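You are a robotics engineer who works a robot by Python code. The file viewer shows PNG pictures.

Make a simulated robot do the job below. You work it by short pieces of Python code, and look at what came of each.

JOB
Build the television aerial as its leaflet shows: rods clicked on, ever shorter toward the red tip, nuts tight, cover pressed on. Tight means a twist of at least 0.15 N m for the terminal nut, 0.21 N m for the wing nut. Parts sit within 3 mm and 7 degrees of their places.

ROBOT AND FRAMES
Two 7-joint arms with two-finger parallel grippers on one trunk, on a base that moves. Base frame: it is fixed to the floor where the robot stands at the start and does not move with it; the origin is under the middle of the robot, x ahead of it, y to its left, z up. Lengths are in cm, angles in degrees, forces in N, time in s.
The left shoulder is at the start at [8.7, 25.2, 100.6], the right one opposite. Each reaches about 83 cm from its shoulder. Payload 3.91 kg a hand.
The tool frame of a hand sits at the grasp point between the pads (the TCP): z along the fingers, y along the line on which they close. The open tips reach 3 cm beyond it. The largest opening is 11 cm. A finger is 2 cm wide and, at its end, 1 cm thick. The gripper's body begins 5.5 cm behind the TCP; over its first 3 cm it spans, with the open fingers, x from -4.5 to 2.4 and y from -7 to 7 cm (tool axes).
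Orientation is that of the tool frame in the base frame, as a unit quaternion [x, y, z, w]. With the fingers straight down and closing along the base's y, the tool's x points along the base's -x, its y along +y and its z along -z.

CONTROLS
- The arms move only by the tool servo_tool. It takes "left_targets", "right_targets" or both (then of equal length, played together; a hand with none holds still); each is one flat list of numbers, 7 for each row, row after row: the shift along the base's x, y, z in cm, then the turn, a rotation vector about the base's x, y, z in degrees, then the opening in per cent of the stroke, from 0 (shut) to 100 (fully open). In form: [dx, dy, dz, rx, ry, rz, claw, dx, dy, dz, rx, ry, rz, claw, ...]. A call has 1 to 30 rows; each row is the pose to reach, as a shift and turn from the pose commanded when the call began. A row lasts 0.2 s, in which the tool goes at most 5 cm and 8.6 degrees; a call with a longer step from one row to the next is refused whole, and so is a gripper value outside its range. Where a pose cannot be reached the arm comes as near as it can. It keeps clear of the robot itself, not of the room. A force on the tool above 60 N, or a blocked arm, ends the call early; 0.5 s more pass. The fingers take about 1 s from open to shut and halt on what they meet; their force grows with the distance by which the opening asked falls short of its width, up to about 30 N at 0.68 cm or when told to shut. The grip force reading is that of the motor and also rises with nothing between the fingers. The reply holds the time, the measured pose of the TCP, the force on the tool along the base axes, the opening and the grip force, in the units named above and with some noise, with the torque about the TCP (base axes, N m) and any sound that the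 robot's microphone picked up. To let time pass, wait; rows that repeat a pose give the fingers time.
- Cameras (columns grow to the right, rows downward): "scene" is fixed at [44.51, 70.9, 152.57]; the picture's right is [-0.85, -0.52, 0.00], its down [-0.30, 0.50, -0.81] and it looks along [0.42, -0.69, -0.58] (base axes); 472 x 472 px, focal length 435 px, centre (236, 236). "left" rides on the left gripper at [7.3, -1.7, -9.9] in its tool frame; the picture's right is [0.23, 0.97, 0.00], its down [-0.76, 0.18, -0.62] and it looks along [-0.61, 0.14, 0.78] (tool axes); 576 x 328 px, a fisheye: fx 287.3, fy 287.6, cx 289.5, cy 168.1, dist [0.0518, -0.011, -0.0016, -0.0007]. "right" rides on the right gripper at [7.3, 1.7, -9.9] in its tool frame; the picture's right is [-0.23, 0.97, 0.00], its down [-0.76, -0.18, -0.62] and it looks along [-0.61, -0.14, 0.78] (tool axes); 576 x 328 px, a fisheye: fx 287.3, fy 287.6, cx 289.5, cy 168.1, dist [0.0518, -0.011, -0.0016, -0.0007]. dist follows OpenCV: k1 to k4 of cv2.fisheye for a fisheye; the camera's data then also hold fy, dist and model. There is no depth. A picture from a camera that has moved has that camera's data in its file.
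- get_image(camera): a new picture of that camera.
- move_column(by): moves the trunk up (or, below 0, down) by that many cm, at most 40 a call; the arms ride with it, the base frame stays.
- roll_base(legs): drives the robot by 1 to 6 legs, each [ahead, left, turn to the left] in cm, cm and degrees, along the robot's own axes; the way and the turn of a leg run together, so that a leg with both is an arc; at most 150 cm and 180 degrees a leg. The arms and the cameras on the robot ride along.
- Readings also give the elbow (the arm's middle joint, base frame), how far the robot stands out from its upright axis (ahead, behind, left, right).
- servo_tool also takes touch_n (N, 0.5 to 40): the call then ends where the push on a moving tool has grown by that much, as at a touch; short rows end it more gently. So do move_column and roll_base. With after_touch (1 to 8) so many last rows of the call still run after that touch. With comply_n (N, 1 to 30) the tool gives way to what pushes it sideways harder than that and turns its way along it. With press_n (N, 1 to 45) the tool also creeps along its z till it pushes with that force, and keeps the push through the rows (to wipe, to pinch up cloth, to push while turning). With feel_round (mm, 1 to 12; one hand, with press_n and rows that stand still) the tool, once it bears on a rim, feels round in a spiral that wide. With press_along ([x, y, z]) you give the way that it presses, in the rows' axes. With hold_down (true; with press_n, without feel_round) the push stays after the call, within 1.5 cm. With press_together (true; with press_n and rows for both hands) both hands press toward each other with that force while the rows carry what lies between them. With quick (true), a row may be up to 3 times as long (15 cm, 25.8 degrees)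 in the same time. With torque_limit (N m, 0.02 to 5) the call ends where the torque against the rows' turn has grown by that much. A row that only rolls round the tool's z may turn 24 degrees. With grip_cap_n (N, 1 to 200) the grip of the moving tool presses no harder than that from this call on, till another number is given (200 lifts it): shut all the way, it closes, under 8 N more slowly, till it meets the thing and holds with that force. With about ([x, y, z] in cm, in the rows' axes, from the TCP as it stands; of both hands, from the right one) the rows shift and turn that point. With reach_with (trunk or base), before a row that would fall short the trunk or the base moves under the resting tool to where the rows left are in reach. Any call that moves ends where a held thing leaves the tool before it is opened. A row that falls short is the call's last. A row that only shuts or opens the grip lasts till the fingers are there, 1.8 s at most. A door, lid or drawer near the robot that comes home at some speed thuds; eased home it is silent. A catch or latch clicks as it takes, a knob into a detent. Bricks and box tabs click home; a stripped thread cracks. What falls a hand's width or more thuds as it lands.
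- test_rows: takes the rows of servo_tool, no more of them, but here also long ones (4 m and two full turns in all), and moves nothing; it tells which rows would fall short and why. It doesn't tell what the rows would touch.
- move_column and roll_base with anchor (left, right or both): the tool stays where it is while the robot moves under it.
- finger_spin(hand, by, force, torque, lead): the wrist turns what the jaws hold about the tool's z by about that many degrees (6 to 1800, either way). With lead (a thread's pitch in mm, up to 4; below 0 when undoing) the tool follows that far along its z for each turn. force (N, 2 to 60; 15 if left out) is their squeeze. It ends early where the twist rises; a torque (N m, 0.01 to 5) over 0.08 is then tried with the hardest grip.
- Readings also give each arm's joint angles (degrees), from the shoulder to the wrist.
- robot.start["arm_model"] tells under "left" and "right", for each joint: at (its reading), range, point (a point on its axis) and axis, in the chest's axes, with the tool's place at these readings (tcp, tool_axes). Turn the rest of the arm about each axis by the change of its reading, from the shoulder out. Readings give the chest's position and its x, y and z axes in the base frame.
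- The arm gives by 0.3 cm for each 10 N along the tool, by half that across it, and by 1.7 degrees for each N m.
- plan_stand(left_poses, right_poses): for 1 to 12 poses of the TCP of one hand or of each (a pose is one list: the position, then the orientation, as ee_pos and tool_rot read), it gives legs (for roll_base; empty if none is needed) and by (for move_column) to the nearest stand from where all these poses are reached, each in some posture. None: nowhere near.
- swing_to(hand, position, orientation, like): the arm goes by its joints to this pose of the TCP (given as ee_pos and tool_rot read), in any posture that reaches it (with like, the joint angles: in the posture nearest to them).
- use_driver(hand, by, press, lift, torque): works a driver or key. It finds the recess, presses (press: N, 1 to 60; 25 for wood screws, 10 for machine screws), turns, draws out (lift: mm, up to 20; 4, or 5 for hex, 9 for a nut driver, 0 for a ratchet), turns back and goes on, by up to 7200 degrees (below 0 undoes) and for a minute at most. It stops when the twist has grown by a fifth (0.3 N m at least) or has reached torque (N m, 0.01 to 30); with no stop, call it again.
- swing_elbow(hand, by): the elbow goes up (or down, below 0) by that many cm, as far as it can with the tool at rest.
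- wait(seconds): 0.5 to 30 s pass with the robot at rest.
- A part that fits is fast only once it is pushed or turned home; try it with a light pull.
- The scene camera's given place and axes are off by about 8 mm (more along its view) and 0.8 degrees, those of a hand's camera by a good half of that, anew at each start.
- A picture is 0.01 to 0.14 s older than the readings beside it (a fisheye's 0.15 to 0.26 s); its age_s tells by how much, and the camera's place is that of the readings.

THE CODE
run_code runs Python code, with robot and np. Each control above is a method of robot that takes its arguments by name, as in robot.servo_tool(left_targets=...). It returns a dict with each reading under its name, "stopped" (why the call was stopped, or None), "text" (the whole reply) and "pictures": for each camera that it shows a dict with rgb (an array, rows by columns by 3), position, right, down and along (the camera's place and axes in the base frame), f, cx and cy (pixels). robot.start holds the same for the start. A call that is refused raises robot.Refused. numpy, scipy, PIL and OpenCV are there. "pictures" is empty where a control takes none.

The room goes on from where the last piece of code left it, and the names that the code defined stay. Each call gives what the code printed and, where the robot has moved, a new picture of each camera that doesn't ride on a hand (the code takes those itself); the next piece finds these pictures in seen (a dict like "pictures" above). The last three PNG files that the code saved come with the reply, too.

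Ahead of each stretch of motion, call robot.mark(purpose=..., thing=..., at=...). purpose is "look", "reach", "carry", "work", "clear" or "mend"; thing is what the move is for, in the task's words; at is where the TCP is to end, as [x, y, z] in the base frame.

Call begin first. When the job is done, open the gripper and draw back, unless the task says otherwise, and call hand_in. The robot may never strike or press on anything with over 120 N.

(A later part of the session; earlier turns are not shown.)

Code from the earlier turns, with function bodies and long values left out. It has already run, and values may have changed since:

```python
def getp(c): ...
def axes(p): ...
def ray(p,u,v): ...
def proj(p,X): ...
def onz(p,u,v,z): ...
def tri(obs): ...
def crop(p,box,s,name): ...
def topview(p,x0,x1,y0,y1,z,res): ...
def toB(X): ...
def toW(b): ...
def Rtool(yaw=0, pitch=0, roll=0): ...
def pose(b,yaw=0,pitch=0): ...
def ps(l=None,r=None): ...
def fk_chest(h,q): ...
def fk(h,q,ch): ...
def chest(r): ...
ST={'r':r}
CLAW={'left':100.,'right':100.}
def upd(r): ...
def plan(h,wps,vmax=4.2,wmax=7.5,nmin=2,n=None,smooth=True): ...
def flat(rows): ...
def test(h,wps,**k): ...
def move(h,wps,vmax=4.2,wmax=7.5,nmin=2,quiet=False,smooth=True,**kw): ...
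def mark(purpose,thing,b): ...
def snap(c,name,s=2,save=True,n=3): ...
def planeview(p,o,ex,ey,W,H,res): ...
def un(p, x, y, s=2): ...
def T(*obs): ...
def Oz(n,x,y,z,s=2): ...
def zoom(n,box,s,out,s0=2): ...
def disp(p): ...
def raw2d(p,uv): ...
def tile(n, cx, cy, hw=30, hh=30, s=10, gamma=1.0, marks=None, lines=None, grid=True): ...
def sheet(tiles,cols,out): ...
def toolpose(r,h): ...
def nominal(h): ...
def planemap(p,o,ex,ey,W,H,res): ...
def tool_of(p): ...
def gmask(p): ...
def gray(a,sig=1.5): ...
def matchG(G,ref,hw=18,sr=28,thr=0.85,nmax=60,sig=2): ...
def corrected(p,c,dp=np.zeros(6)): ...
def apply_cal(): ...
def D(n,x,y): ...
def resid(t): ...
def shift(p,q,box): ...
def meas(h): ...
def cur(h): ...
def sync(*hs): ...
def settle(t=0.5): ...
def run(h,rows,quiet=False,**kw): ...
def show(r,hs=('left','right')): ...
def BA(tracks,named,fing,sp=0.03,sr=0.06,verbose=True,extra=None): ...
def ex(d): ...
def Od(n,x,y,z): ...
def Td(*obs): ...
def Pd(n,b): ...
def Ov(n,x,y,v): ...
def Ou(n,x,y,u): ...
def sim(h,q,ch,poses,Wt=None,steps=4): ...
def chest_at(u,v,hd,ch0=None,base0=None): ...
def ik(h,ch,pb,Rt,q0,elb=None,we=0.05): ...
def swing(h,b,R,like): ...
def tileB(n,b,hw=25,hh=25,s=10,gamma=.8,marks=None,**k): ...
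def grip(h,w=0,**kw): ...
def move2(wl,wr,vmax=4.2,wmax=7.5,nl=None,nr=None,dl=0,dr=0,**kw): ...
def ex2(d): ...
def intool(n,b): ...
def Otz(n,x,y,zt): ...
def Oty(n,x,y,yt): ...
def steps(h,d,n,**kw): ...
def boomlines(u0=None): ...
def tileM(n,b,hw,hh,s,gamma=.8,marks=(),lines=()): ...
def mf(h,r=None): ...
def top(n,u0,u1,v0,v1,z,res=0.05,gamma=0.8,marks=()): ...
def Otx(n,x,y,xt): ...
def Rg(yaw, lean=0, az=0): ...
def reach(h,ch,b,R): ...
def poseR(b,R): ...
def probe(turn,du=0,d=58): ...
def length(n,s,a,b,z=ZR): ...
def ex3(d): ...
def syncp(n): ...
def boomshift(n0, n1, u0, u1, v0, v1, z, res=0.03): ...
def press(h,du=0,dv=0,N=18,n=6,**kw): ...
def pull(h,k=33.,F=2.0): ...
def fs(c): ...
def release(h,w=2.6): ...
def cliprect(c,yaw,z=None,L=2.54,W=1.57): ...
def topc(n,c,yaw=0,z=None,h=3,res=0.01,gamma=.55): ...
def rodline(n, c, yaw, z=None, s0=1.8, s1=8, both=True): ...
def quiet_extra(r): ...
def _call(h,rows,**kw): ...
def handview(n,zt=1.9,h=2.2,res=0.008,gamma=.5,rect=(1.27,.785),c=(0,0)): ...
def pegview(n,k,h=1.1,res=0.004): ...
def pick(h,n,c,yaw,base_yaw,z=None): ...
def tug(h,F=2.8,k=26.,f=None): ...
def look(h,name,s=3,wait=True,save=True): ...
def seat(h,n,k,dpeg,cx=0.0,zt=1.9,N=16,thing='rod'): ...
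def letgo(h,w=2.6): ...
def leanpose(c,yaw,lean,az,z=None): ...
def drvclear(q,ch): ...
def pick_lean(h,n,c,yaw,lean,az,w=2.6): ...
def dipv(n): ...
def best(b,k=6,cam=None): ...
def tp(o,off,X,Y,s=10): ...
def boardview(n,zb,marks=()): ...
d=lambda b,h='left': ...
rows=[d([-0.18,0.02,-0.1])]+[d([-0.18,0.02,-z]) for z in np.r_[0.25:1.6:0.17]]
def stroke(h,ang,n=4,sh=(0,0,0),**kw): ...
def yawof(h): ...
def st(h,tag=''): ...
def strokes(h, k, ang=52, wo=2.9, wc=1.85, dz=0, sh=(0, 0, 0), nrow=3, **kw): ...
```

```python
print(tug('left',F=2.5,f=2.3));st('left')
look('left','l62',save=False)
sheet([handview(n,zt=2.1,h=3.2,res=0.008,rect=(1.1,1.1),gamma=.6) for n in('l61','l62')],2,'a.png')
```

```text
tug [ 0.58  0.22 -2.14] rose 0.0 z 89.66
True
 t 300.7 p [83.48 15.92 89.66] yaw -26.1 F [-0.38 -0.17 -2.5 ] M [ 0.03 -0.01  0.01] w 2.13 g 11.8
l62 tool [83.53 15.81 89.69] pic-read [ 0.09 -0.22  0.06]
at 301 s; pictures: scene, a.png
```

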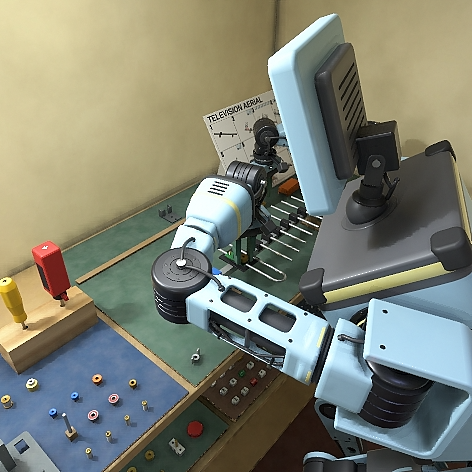

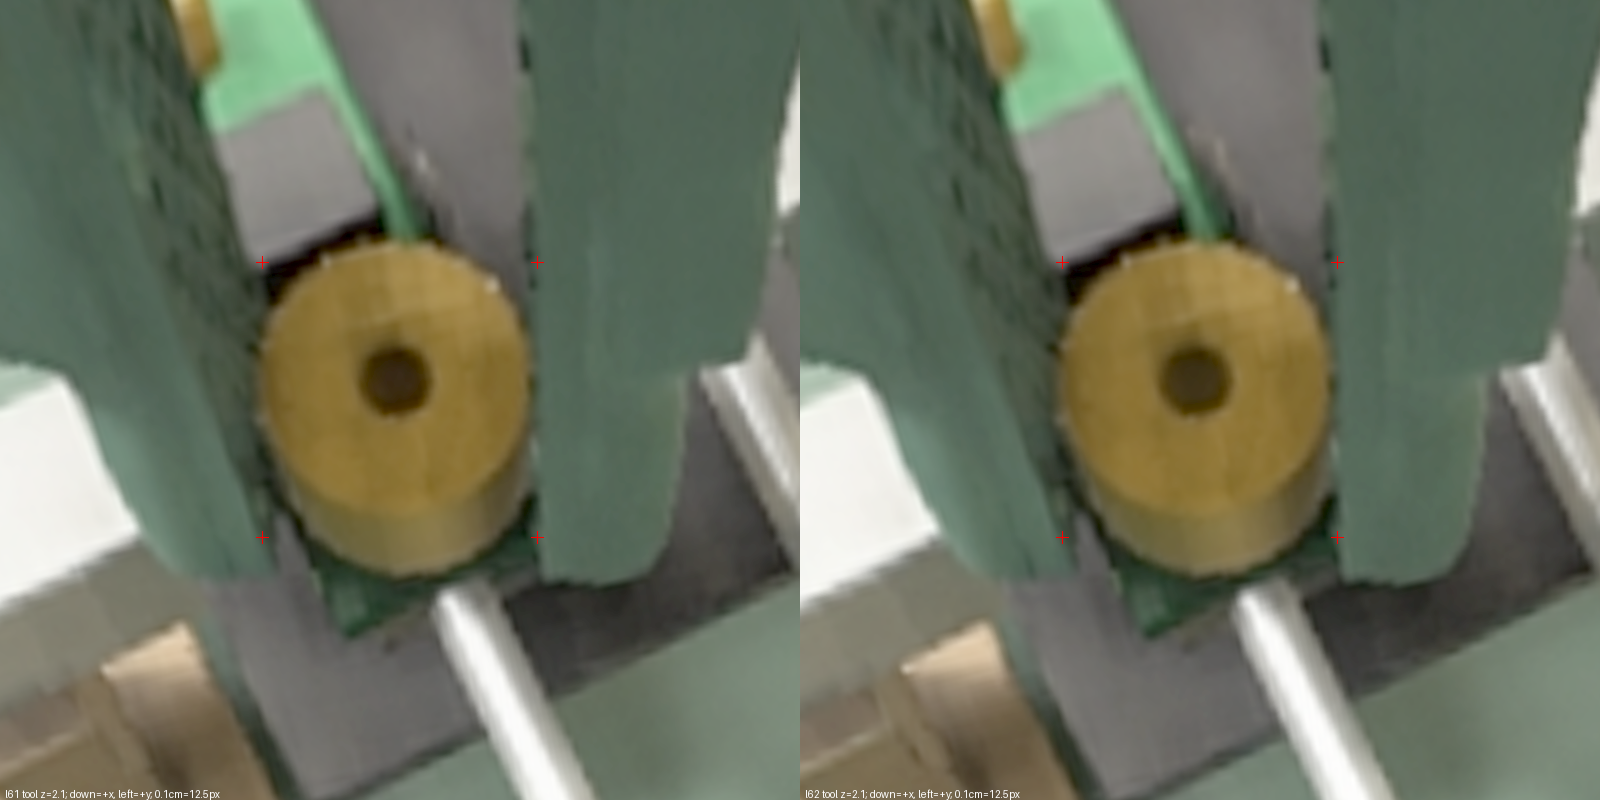

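```python
sheet([top('l62',81.5,89,13,19,z,0.01,.55,marks=[(83.47,15.87),(82.67,16.98),(82.67,14.77),(85.07,15.17),(86.27,15.17),(85.07,16.57),(88.67,14.77)]) for z in (86.15,87.1,87.65)],3,'a.png')
```

```text
at 301 s; pictures: a.png
```

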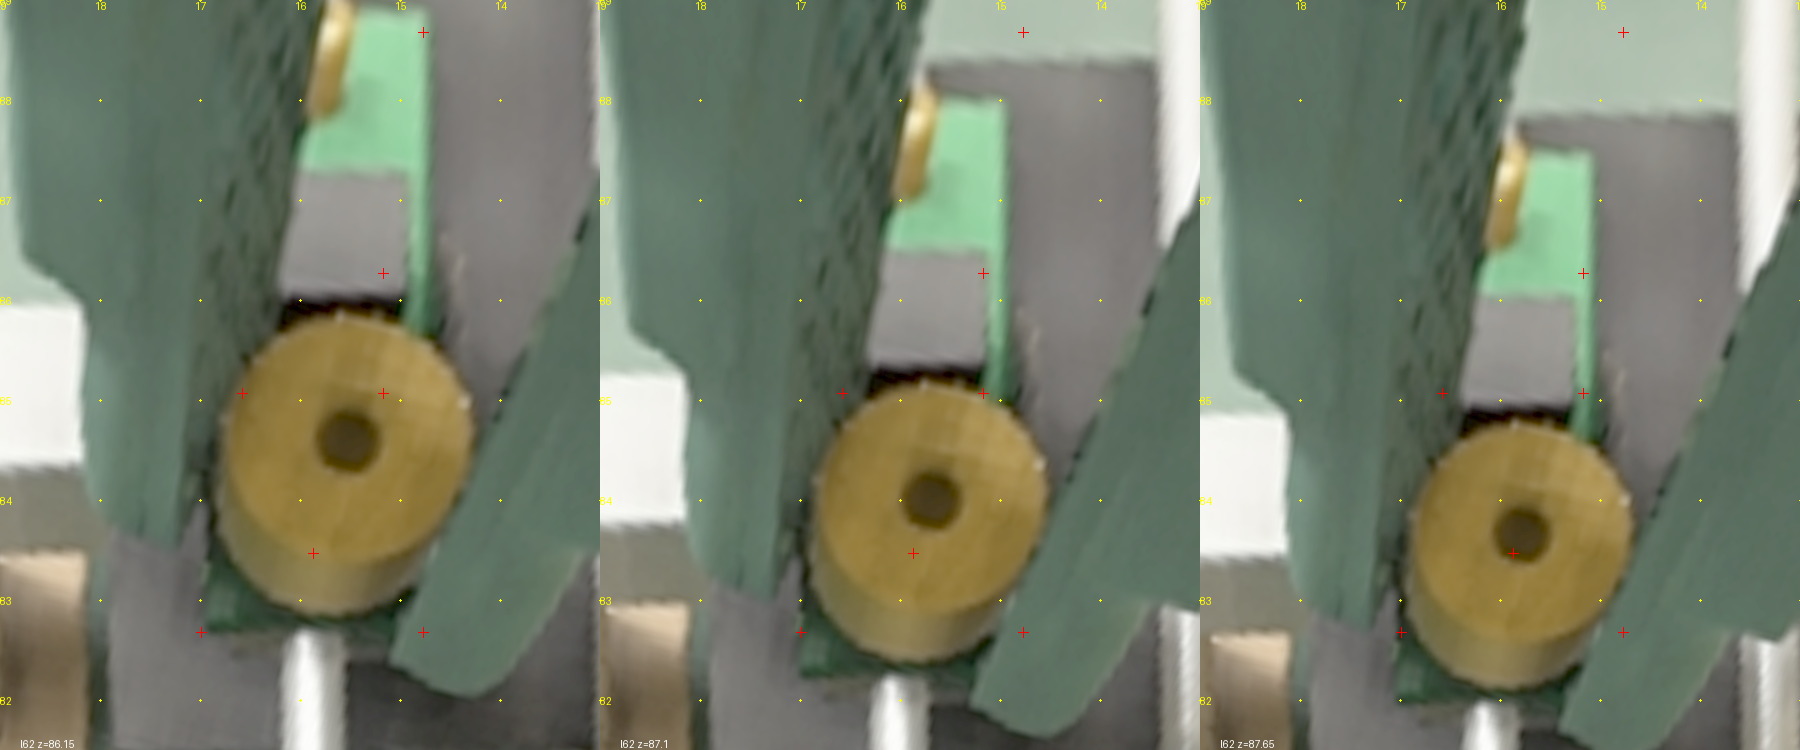

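```python
AX={}
def arc_rows(h,seq):
    # seq: list of (yaw, off, width); rows relative to the present commanded pose, round the axis AX[h]
    a=AX[h];rows=[]
    for yw,off,w in seq:
        f=lambda y,o:a['s']*o*np.array([-np.cos(np.radians(y)),-np.sin(np.radians(y)),0])
        rows.append(list(toW(f(yw,off)-f(a['yaw'],a['off'])+a['sh']))+[0,0,yw-a['yaw'],w/11*100])
    return rows
def arcs(h,k,lo=-44,hi=44,off=0.55,wo=2.9,wc=1.85,**kw):
    a=AX[h];seq=[];y0,o0=a['yaw'],a['off']
    for i in range(k):
        if not(i==0 and CLAW[h]>=wo/11*100-1): seq.append((y0,o0,wo))
        n=max(1,int(np.ceil((hi-y0)/23)))
        seq+=[(y0+(hi-y0)*(j+1)/n,o0+(off-o0)*min(1,(j+1)/max(1,n-1)),wo) for j in range(n)]
        seq.append((hi,off,wc));n=int(np.ceil((hi-lo)/23))
        seq+=[(hi+(lo-hi)*(j+1)/n,off,wc) for j in range(n)];y0,o0=lo,off
    rows=arc_rows(h,seq)
    if CLAW[h]<wo/11*100-1: rows[0][:3]=[0,0,0]
    r=run(h,rows,quiet=True,**kw);a['sh']=np.zeros(3);a['off']=off
    a['yaw']=yawof(h) if r['stopped'] else lo
    return r
AX['left']=dict(yaw=-26.0,off=0.0,s=1,sh=np.array([0,0,-0.08]))
for i in range(2):
    r=arcs('left',3,torque_limit=0.09);st('left')
    if r['stopped']: break
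look('left','l63');print(mf('left'))
sheet([top('l63',81.5,89,13,19,z,0.01,.55,marks=[(83.47,15.87),(82.67,16.98),(82.67,14.77),(85.07,15.17),(86.27,15.17),(85.07,16.57),(88.67,14.77)]) for z in (86.2,87.2,87.65)],3,'a.png')
```

```text
Traceback (most recent call last):
  File "code129", line 24, in <module>
    r=arcs('left',3,torque_limit=0.09);st('left')
  File "code129", line 19, in arcs
    r=run(h,rows,quiet=True,**kw);a['sh']=np.zeros(3);a['off']=off
  File "code20", line 23, in run
    r=_call(h,rows,**kw)
  File "code64", line 7, in _call
    r=upd(robot.servo_tool(**{h+'_targets':flat(rows)},**kw));b=rows[-1];CLAW[h]=b[6]
          ~~~~~~~~~~~~~~~~^^^^^^^^^^^^^^^^^^^^^^^^^^^^^^^^^^
Refused: row 3 steps farther than a row can; nothing moved
at 301 s; pictures: scene
```

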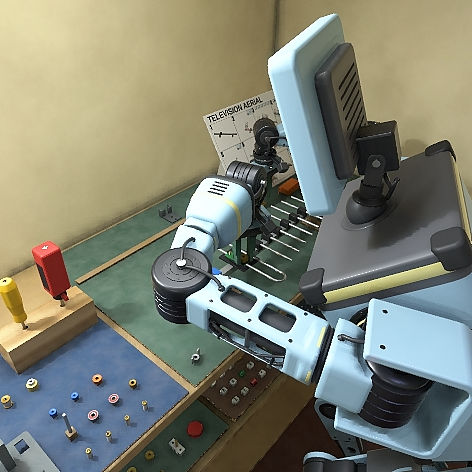

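```python
def arcs(h,k,lo=-43,hi=43,off=0.5,wo=2.9,wc=1.85,**kw):
    a=AX[h];seq=[];y0,o0=a['yaw'],a['off']
    for i in range(k):
        if not(i==0 and CLAW[h]>=wo/11*100-1): seq.append((y0,o0,wo))
        n=max(1,int(np.ceil((hi-y0)/21.6)))+int(abs(o0-off)>.1)
        seq+=[(y0+(hi-y0)*(j+1)/n,o0+(off-o0)*(j+1)/n,wo) for j in range(n)]
        seq.append((hi,off,wc));n=int(np.ceil((hi-lo)/21.6))
        seq+=[(hi+(lo-hi)*(j+1)/n,off,wc) for j in range(n)];y0,o0=lo,off
    rows=arc_rows(h,seq)
    if CLAW[h]<wo/11*100-1: rows[0][:3]=[0,0,0]
    rows=np.array(rows);assert len(rows)<=30 and np.linalg.norm(np.diff(np.vstack([np.zeros(7),rows])[:,:3],axis=0),axis=1).max()<0.197
    r=run(h,rows,quiet=True,**kw);a['sh']=np.zeros(3);a['off']=off
    a['yaw']=yawof(h) if r['stopped'] else lo
    return r
for k in (2,3):
    r=arcs('left',k,torque_limit=0.09);st('left')
    if r['stopped']: break
look('left','l63');print(mf('left'))
MK=[(83.47,15.87),(82.67,16.98),(82.67,14.77),(85.07,15.17),(86.27,15.17),(85.07,16.57),(88.67,14.77)]
sheet([top('l63',81.5,89,13,19,z,0.01,.55,marks=MK) for z in (86.2,87.2,87.65)],3,'a.png')
```

```text
t 307.5 p [83.15 16.2  89.77] yaw -43.2 F [-1.21 -1.23  0.8 ] M [-0.01  0.05  0.  ] w 2.1 g 7.6
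 t 316.4 p [83.18 16.17 89.74] yaw -43.1 F [-1.65 -1.   -0.7 ] M [-0.04  0.04  0.02] w 2.11 g 11.4
l63 tool [83.14 16.15 89.72] pic-read [-0.07 -0.04 -0.04]
[-0.64 -0.5  -0.23]
at 317 s; pictures: scene, l63.png, a.png
```

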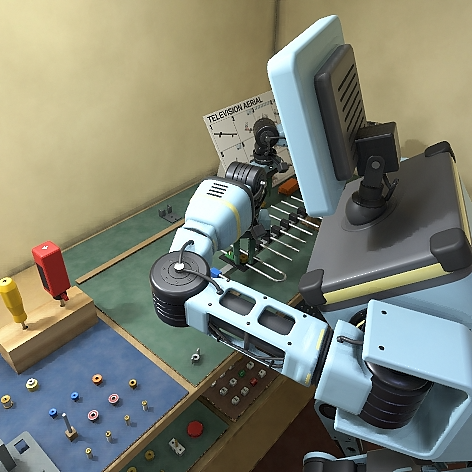

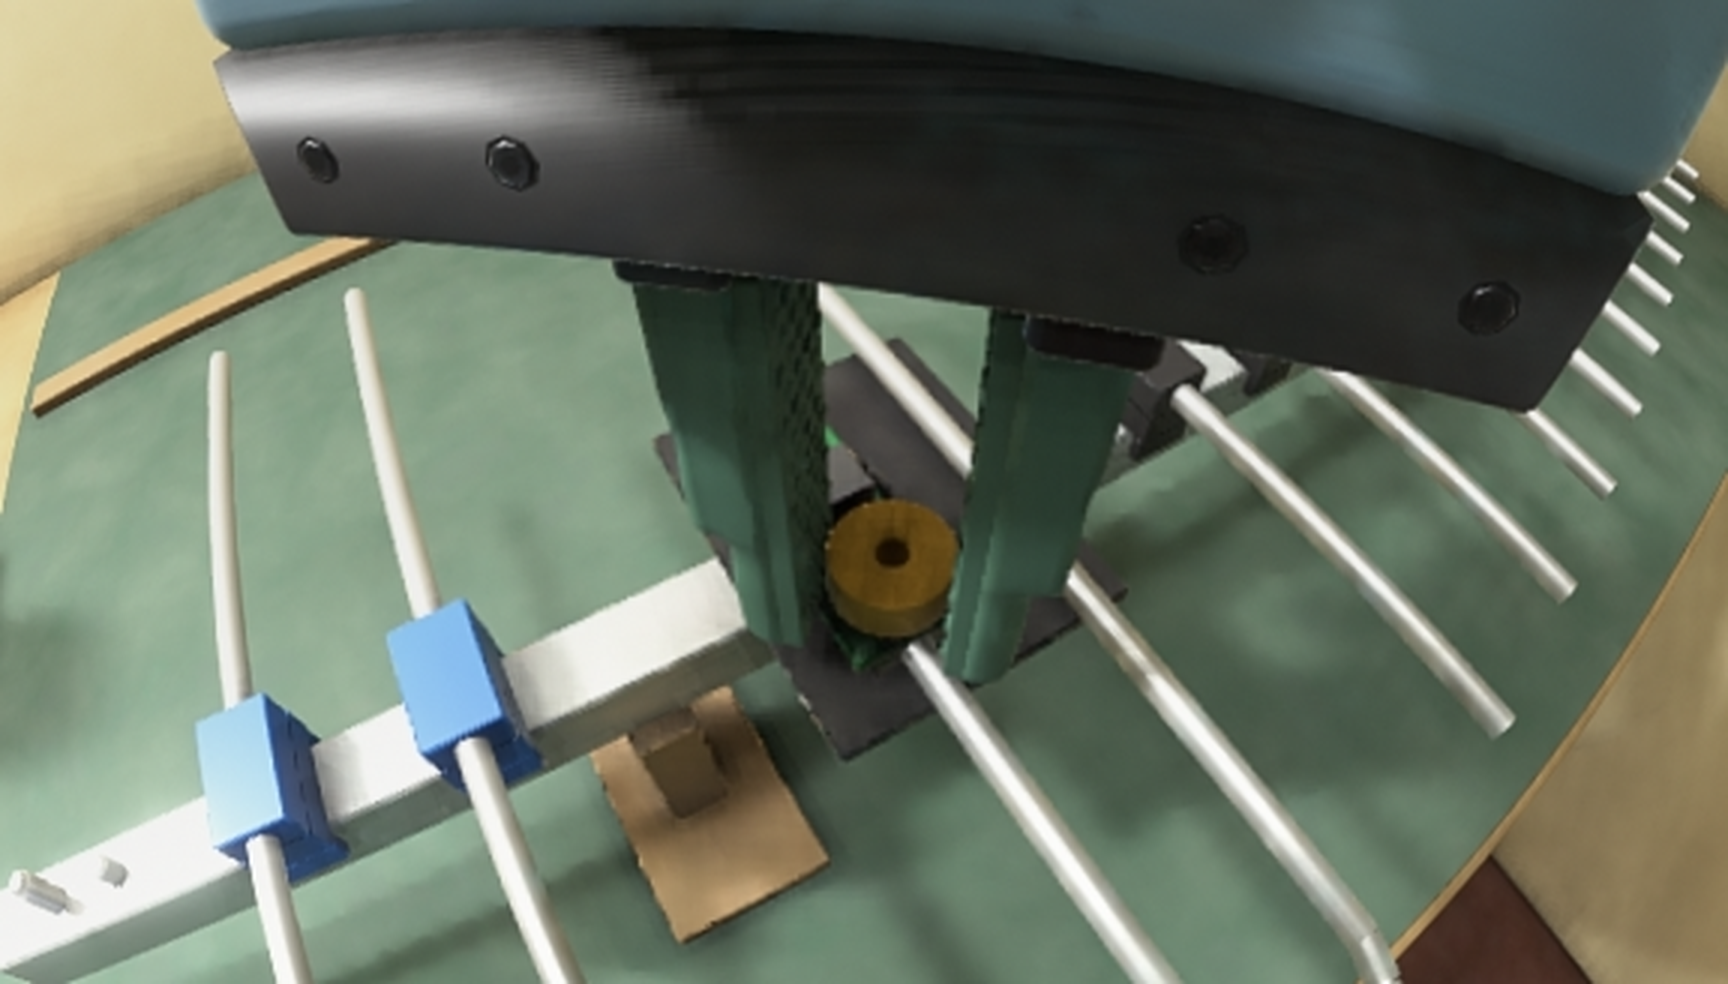

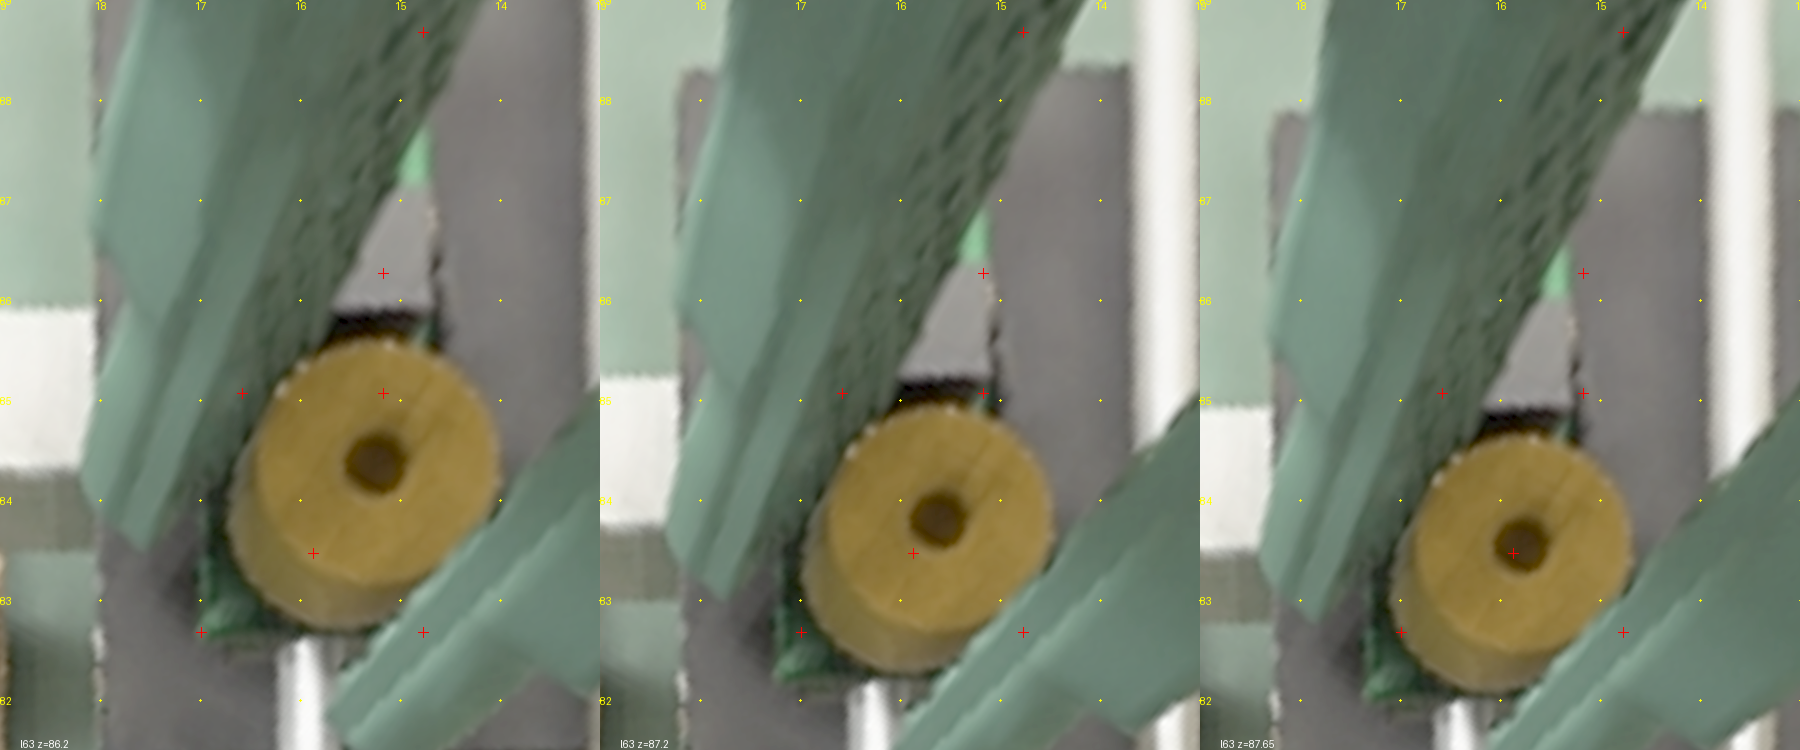

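```python
for k in (3,3,3):
    r=arcs('left',k,torque_limit=0.09);st('left')
    if r['stopped']: break
look('left','l64',save=False);print(mf('left'))
sheet([top('l64',81.5,89,13,19,z,0.01,.55,marks=MK) for z in (86.2,87.2,87.65)],3,'a.png')
```

```text
t 326.0 p [83.18 16.2  89.76] yaw -43.1 F [-0.68 -0.73  0.4 ] M [-0.01  0.03  0.01] w 2.11 g 11.7
 t 335.3 p [83.15 16.24 89.77] yaw -43.1 F [-1.07 -0.29 -0.4 ] M [ 0.01  0.02 -0.02] w 2.13 g 9.0
 t 344.0 p [83.2  16.2  89.75] yaw -43.3 F [ 0.43 -3.58  0.5 ] M [-0.09 -0.04  0.02] w 2.01 g 6.5
l64 tool [83.21 16.17 89.77] pic-read [ 0.03 -0.08  0.05]
[ 1.4  -3.08  0.21]
at 344 s; pictures: scene, a.png
```

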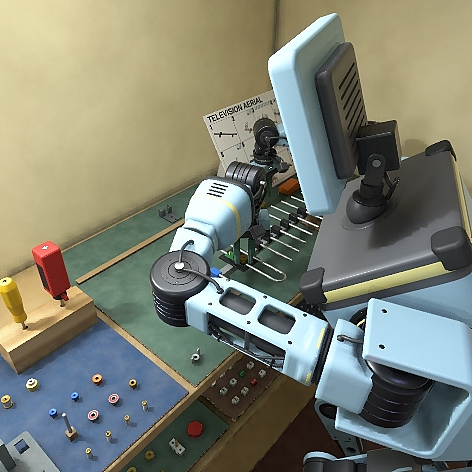

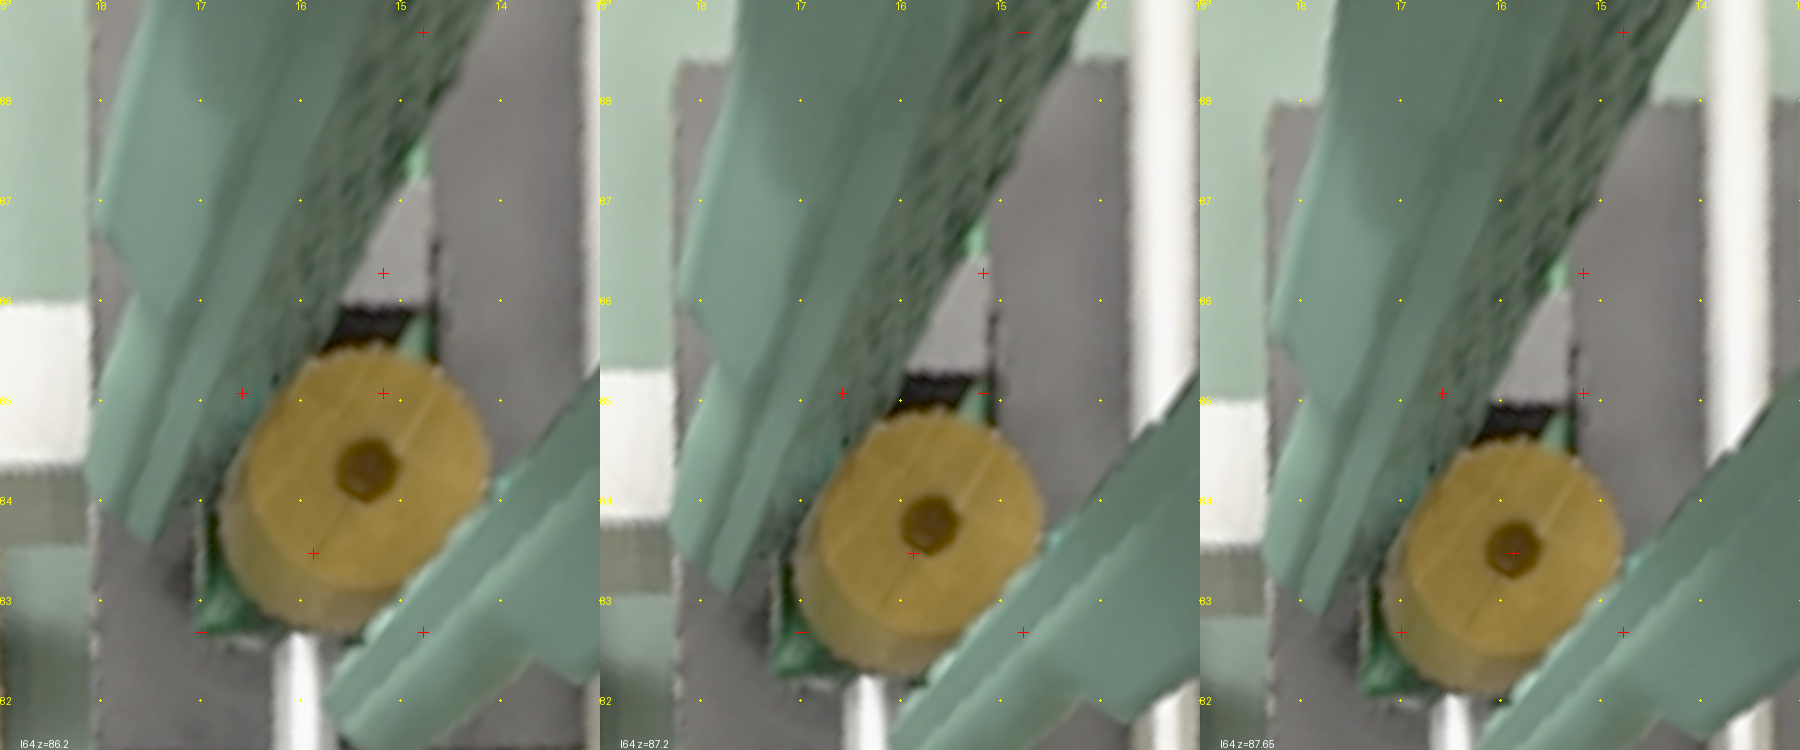

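```python
for k in (3,3,3):
    r=arcs('left',k,torque_limit=0.09);st('left')
    if r['stopped']: break
look('left','l65',save=False);print(mf('left'))
sheet([top('l65',81.5,89,13,19,z,0.01,.55,marks=MK) for z in (86.2,87.2,87.65)],3,'a.png')
```

```text
>> ['stopped in row 20 (left hand): the torque grew by the amount asked; the commanded pose is now the measured one']
 t 350.3 p [83.08 15.82 89.82] yaw -5.1 F [ 1.95 -0.67  0.3 ] M [ 0.01 -0.02 -0.01] w 2.11 g 11.5
l65 tool [83.05 15.83 89.8 ] pic-read [-0.05  0.02 -0.04]
[ 2.18 -1.    0.1 ]
at 351 s; pictures: scene, a.png
```

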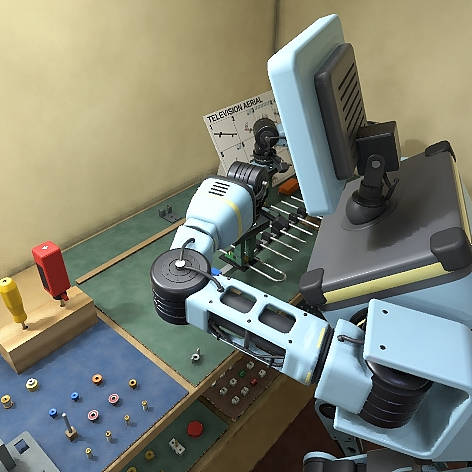

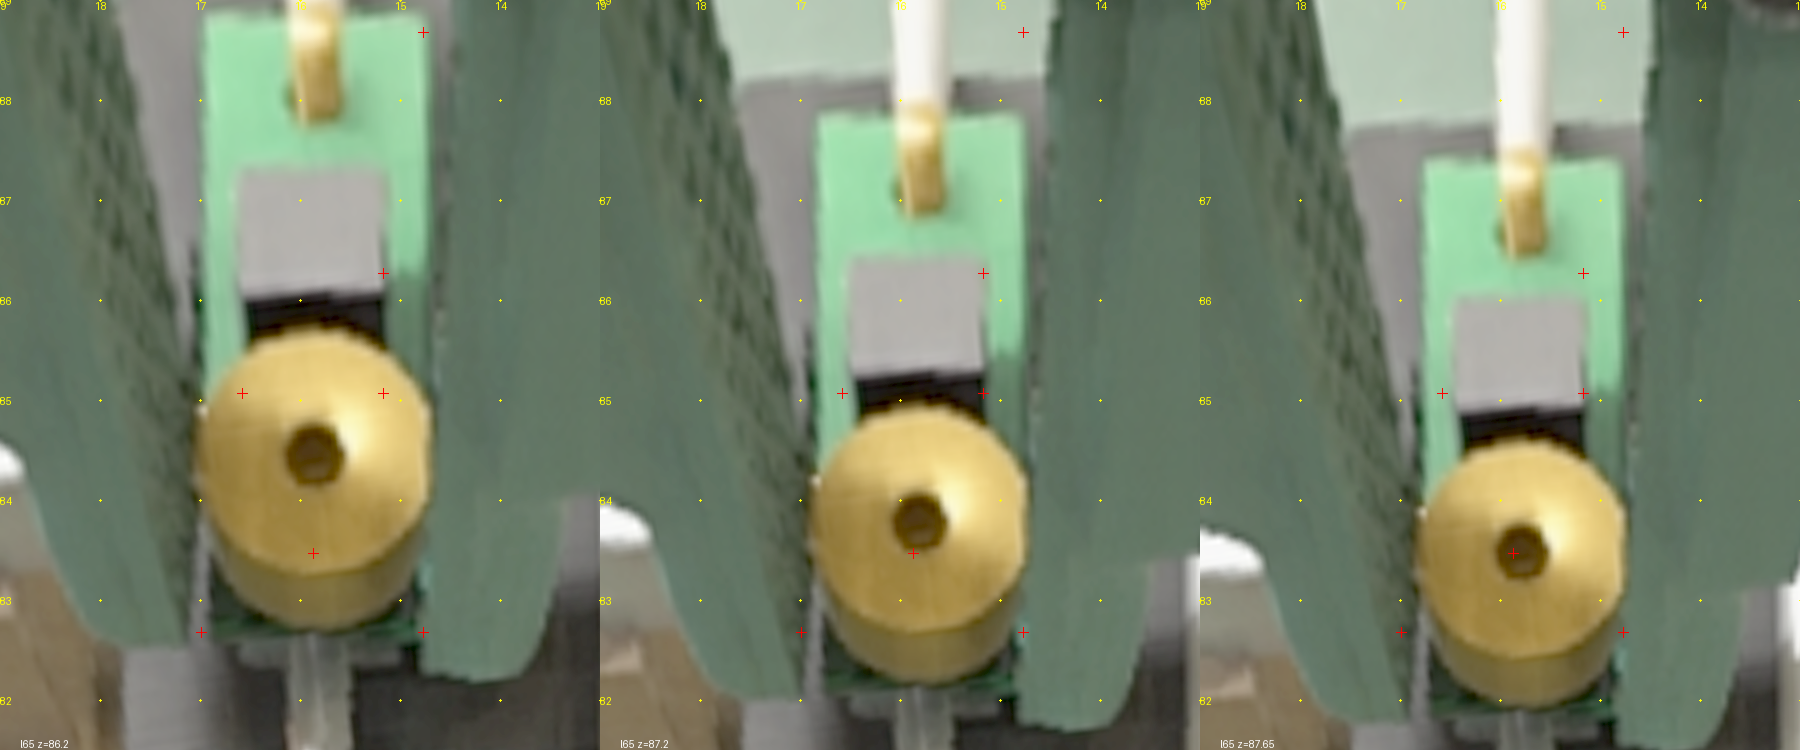

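```python
def creep(h,dyaw,n,hold=2,**kw):
    a=AX[h];a['yaw']=yawof(h) if a.get('re',True) else a['yaw'];y0=a['yaw'];w=CLAW[h]*11/100
    seq=[(y0+dyaw*(j+1)/n,a['off'],w) for j in range(n)];seq+=[seq[-1]]*hold
    r=run(h,arc_rows(h,seq),quiet=True,**kw);a['yaw']=yawof(h) if r['stopped'] else y0+dyaw;return r
for i in range(3):
    r=creep('left',-6,2,torque_limit=0.14);st('left')
    if r['stopped'] or ST['r']['left_moment'][2]>0.1: break
```

```text
t 352.1 p [83.06 15.86 89.84] yaw -11.0 F [-0.27  0.97 -0.2 ] M [0.03 0.02 0.01] w 2.07 g 10.0
 t 353.0 p [83.03 16.03 89.9 ] yaw -17.1 F [-0.76  2.   -0.3 ] M [ 0.01 -0.01  0.02] w 2.02 g 8.3
 t 354.3 p [83.07 16.05 89.91] yaw -23.0 F [-1.09  2.14 -0.2 ] M [0.07 0.02 0.03] w 2.02 g 7.9
at 354 s; pictures: scene
```

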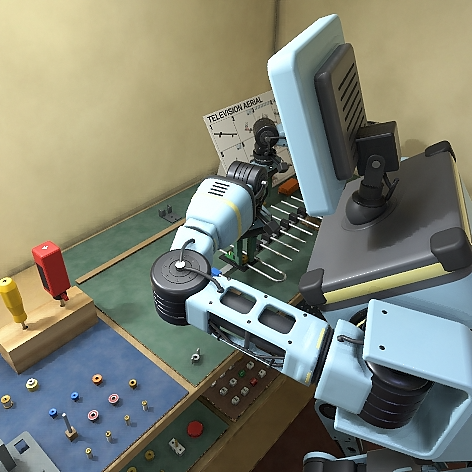

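```python
AX['left']['sh']=np.array([-0.01,0.02,-0.08])
for k in (2,3):
    r=arcs('left',k,torque_limit=0.12);st('left')
    if r['stopped']: break
look('left','l66',save=False);print(mf('left'))
sheet([top('l66',81.5,89,13,19,z,0.01,.55,marks=MK) for z in (86.2,87.2,87.65)],3,'a.png')
```

```text
t 361.5 p [83.29 16.15 89.92] yaw -43.0 F [ 1.05 -1.95  0.8 ] M [-0.03 -0.04  0.08] w 2.01 g 9.4
 t 371.6 p [83.21 16.21 89.94] yaw -43.2 F [ 2.43 -1.7   2.4 ] M [-0.01 -0.04 -0.02] w 1.98 g 8.9
l66 tool [83.19 16.18 89.88] pic-read [-0.03 -0.07 -0.1 ]
[ 1.5  -1.76  2.28]
at 372 s; pictures: scene, a.png
```

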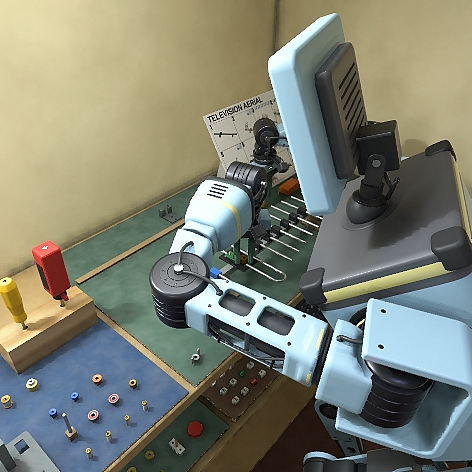

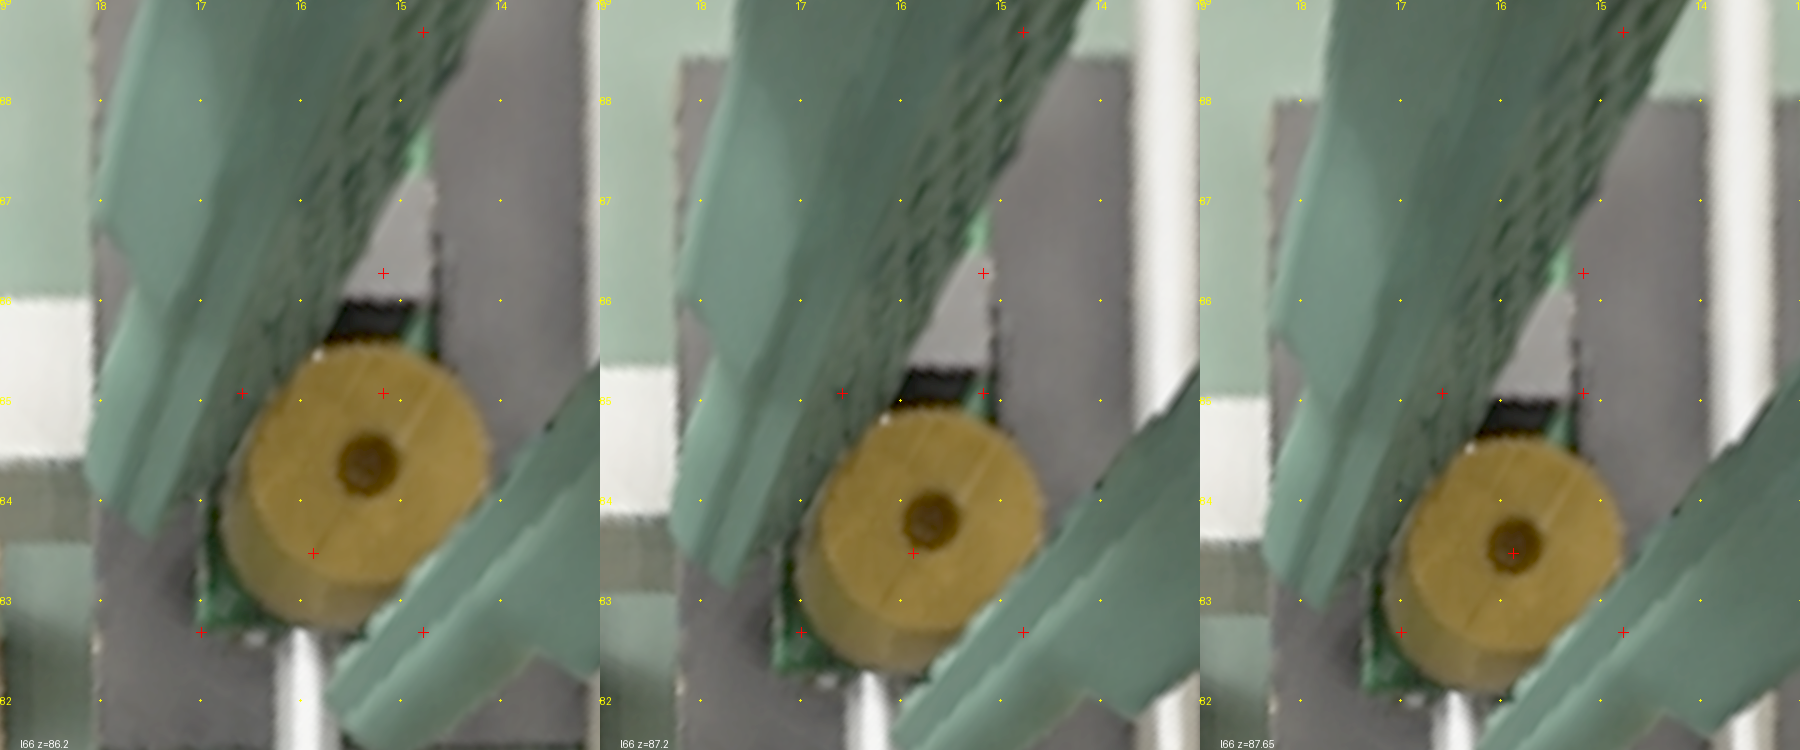

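```python
def regrip(h,yaw,off=0.,wc=0.,wo=2.9,sh=(0,0,0)):
    a=AX[h];y0,o0=a['yaw'],a['off'];n=max(int(np.ceil(abs(yaw-y0)/21.6)),int(np.ceil((abs(off-o0)+np.linalg.norm(sh)+max(off,o0)*np.radians(abs(yaw-y0))/2)/0.17)),1)
    seq=[(y0,o0,wo)]+[(y0+(yaw-y0)*(j+1)/n,o0+(off-o0)*(j+1)/n,wo) for j in range(n)]+[(yaw,off,wc)]
    a['sh']=np.zeros(3);rows=np.array(arc_rows(h,seq));rows[:,:3]+=np.r_[0,np.arange(1,n+1)/n,1][:,None]*toW(sh)
    r=run(h,rows,quiet=True);a['yaw']=yaw;a['off']=off;return r
r=regrip('left',22,0.,wc=1.55,sh=(0,0,-0.2));st('left')
r=creep('left',-10,8,hold=0,torque_limit=0.2);st('left')
```

```text
t 374.9 p [83.61 15.81 89.56] yaw 22.1 F [ 3.15 -2.29  0.4 ] M [ 0.05  0.02 -0.05] w 2.11 g 24.0
 t 377.6 p [83.59 15.91 89.75] yaw 11.9 F [-0.26 -0.25  2.6 ] M [-0.    0.01  0.01] w 2.06 g 22.6
at 378 s; pictures: scene
```

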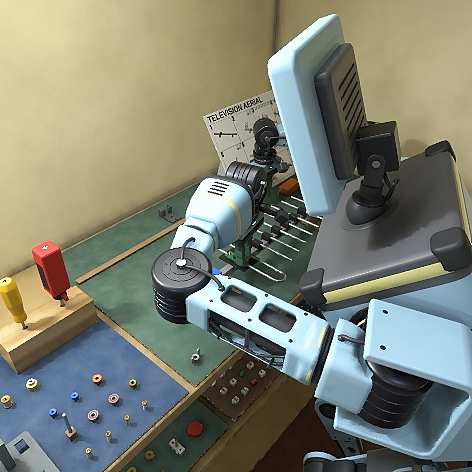

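```python
look('left','l67',save=False,wait=False)
r=creep('left',-36,14,hold=0,torque_limit=0.2);st('left')
look('left','l68',save=False);st('left')
sheet([handview(n,zt=2.0,h=2.4,res=0.006,rect=(1.1,1.1),gamma=.7) for n in('l67','l68')],2,'a.png')
```

```text
l67 tool [83.61 15.87 89.67] pic-read [ 0.05 -0.08 -0.17]
>> ['stopped in row 8 (left hand): the torque grew by the amount asked; the commanded pose is now the measured one']
 t 380.2 p [83.55 15.9  89.74] yaw -6.6 F [0.19 0.64 1.  ] M [ 0.01 -0.02 -0.07] w 1.98 g 15.5
l68 tool [83.54 15.83 89.72] pic-read [-0.02 -0.15 -0.04]
 t 380.7 p [83.55 15.9  89.74] yaw -6.4 F [-0.04  0.81 -0.2 ] M [-0.01  0.03 -0.06] w 1.98 g 15.5
at 381 s; pictures: scene, a.png
```

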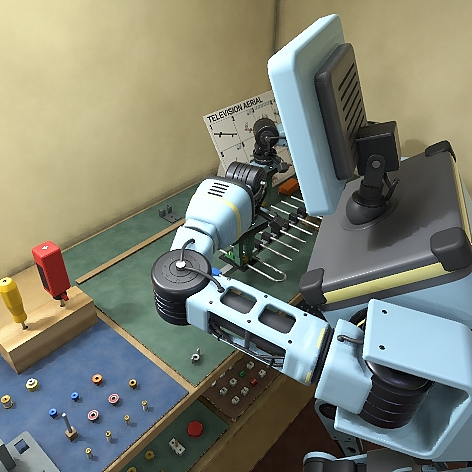

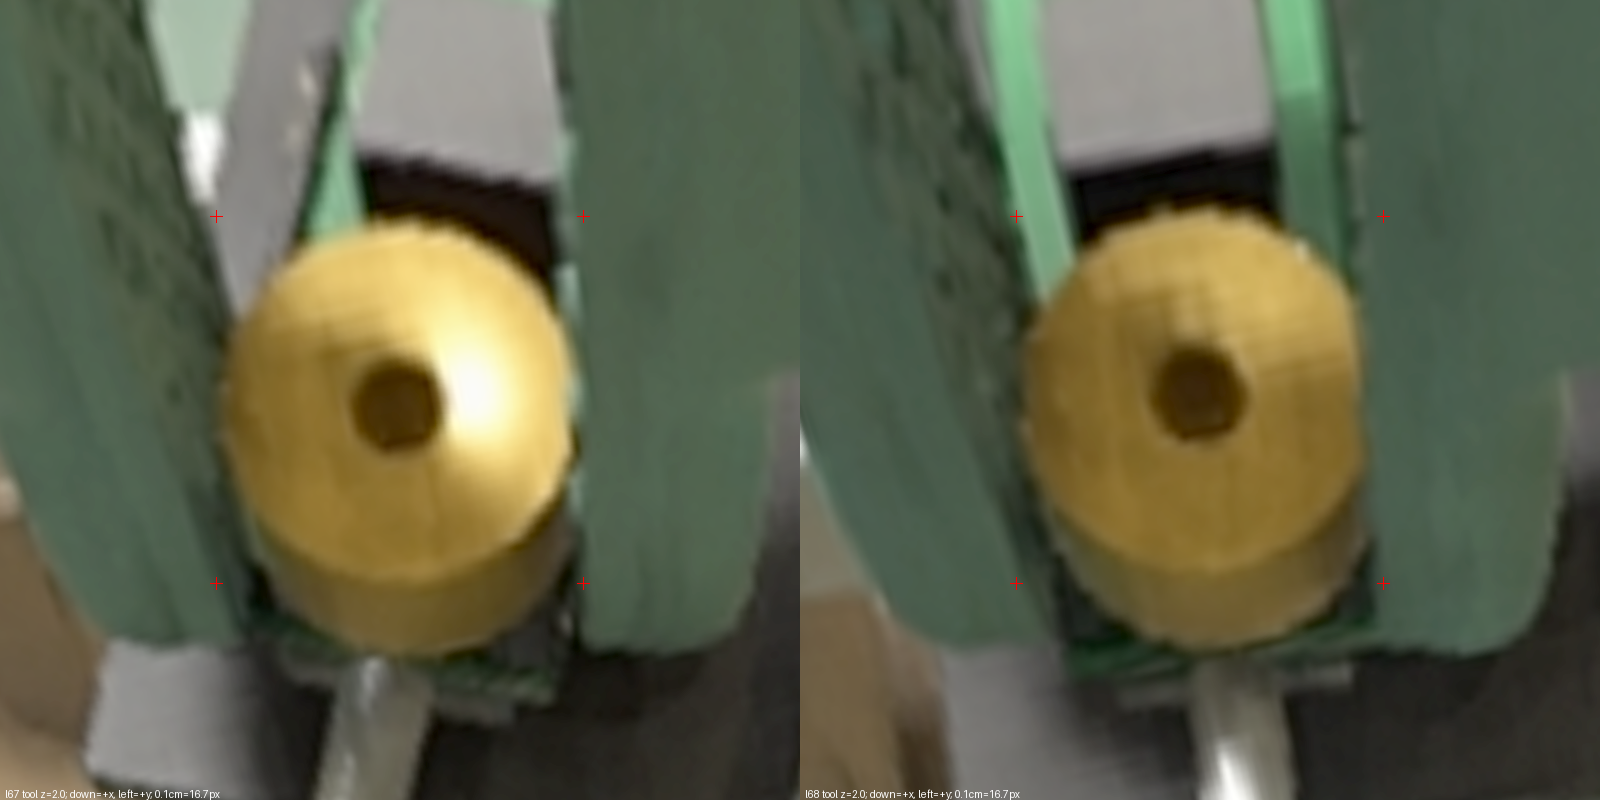

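```python
r=grip('left');st('left')
for i in range(5):
    r=creep('left',-1.5,2,hold=1,torque_limit=0.3);st('left')
    if r['stopped'] or ST['r']['left_moment'][2]>=0.19: break
print([l for l in r['text'].split('\n') if 'moment' in l or 'mean' in l])
```

```text
t 381.2 p [83.55 15.9  89.73] yaw -6.4 F [ 0.36  0.27 -0.4 ] M [ 0.1  -0.08 -0.02] w 1.97 g 29.8
 t 381.9 p [83.55 15.9  89.73] yaw -7.4 F [-0.01  0.61 -0.6 ] M [-0.04  0.01  0.23] w 1.97 g 29.3
['left_moment: [-0.04, 0.02, 0.23]', 'right_moment: [0.05, -0.03, 0.02]']
at 382 s; pictures: scene
```

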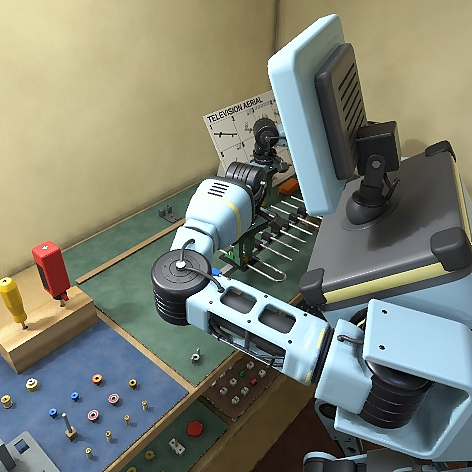

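```python
g=robot.get_image(camera='left');print(g.keys());print(g['text'][:300])
def twist(h,n=3):
    m=[]
    for i in range(n):
        r=upd(robot.wait(seconds=0.5));m.append(r[h+'_moment'][2])
    print('twist',m,round(np.mean(m),3));return np.mean(m)
twist('left',3)
```

```text
dict_keys(['stopped', 'text', 'taken', 'pictures'])
taken
twist [0.11, 0.07, 0.13] 0.103
at 383 s; pictures: scene
```

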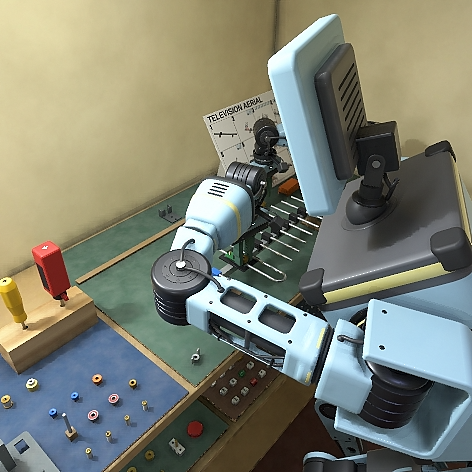

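```python
r=creep('left',-1.5,3,hold=0,torque_limit=0.25);st('left');twist('left',2);st('left')
```

```text
t 384.5 p [83.55 15.9  89.73] yaw -9.0 F [ 1.41  0.65 -0.2 ] M [-0.06  0.04  0.19] w 1.97 g 30.0
twist [0.15, 0.12] 0.135
 t 385.5 p [83.54 15.9  89.73] yaw -9.1 F [-0.71 -0.02 -0.4 ] M [-0.03  0.02  0.12] w 1.97 g 29.7
at 386 s; pictures: scene
```

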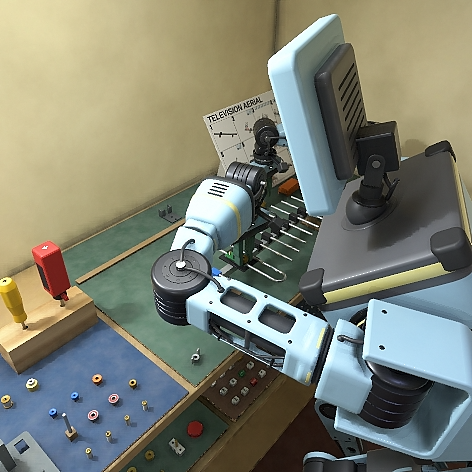

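```python
for i in range(3):
    r=creep('left',-3,4,hold=0,torque_limit=0.2);st('left');t_=twist('left',2)
    if r['stopped'] or t_>=0.19: break
```

```text
t 387.2 p [83.55 15.9  89.73] yaw -11.9 F [ 0.47  0.79 -0.1 ] M [-0.09  0.05  0.31] w 1.97 g 29.3
twist [0.19, 0.13] 0.16
 t 389.9 p [83.55 15.9  89.74] yaw -14.6 F [ 0.08  0.12 -0.9 ] M [-0.08  0.08  0.27] w 1.97 g 29.6
twist [0.3, 0.17] 0.235
at 391 s; pictures: scene
```

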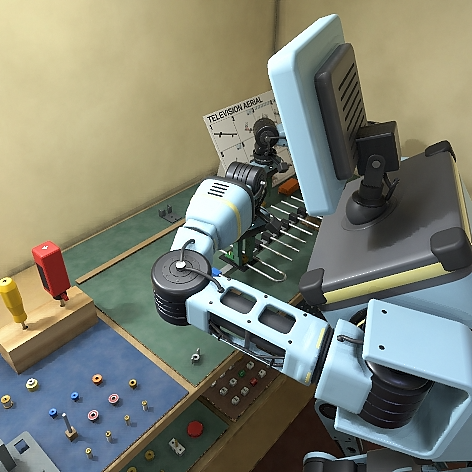

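```python
ts=[top(n,73,79,36.5,42.5,z,0.015,.8) for z in (79.7,80.7) for n in('r10','r8','l57','l59')]
sheet(ts,4,'a.png')
```

```text
at 391 s; pictures: a.png
```

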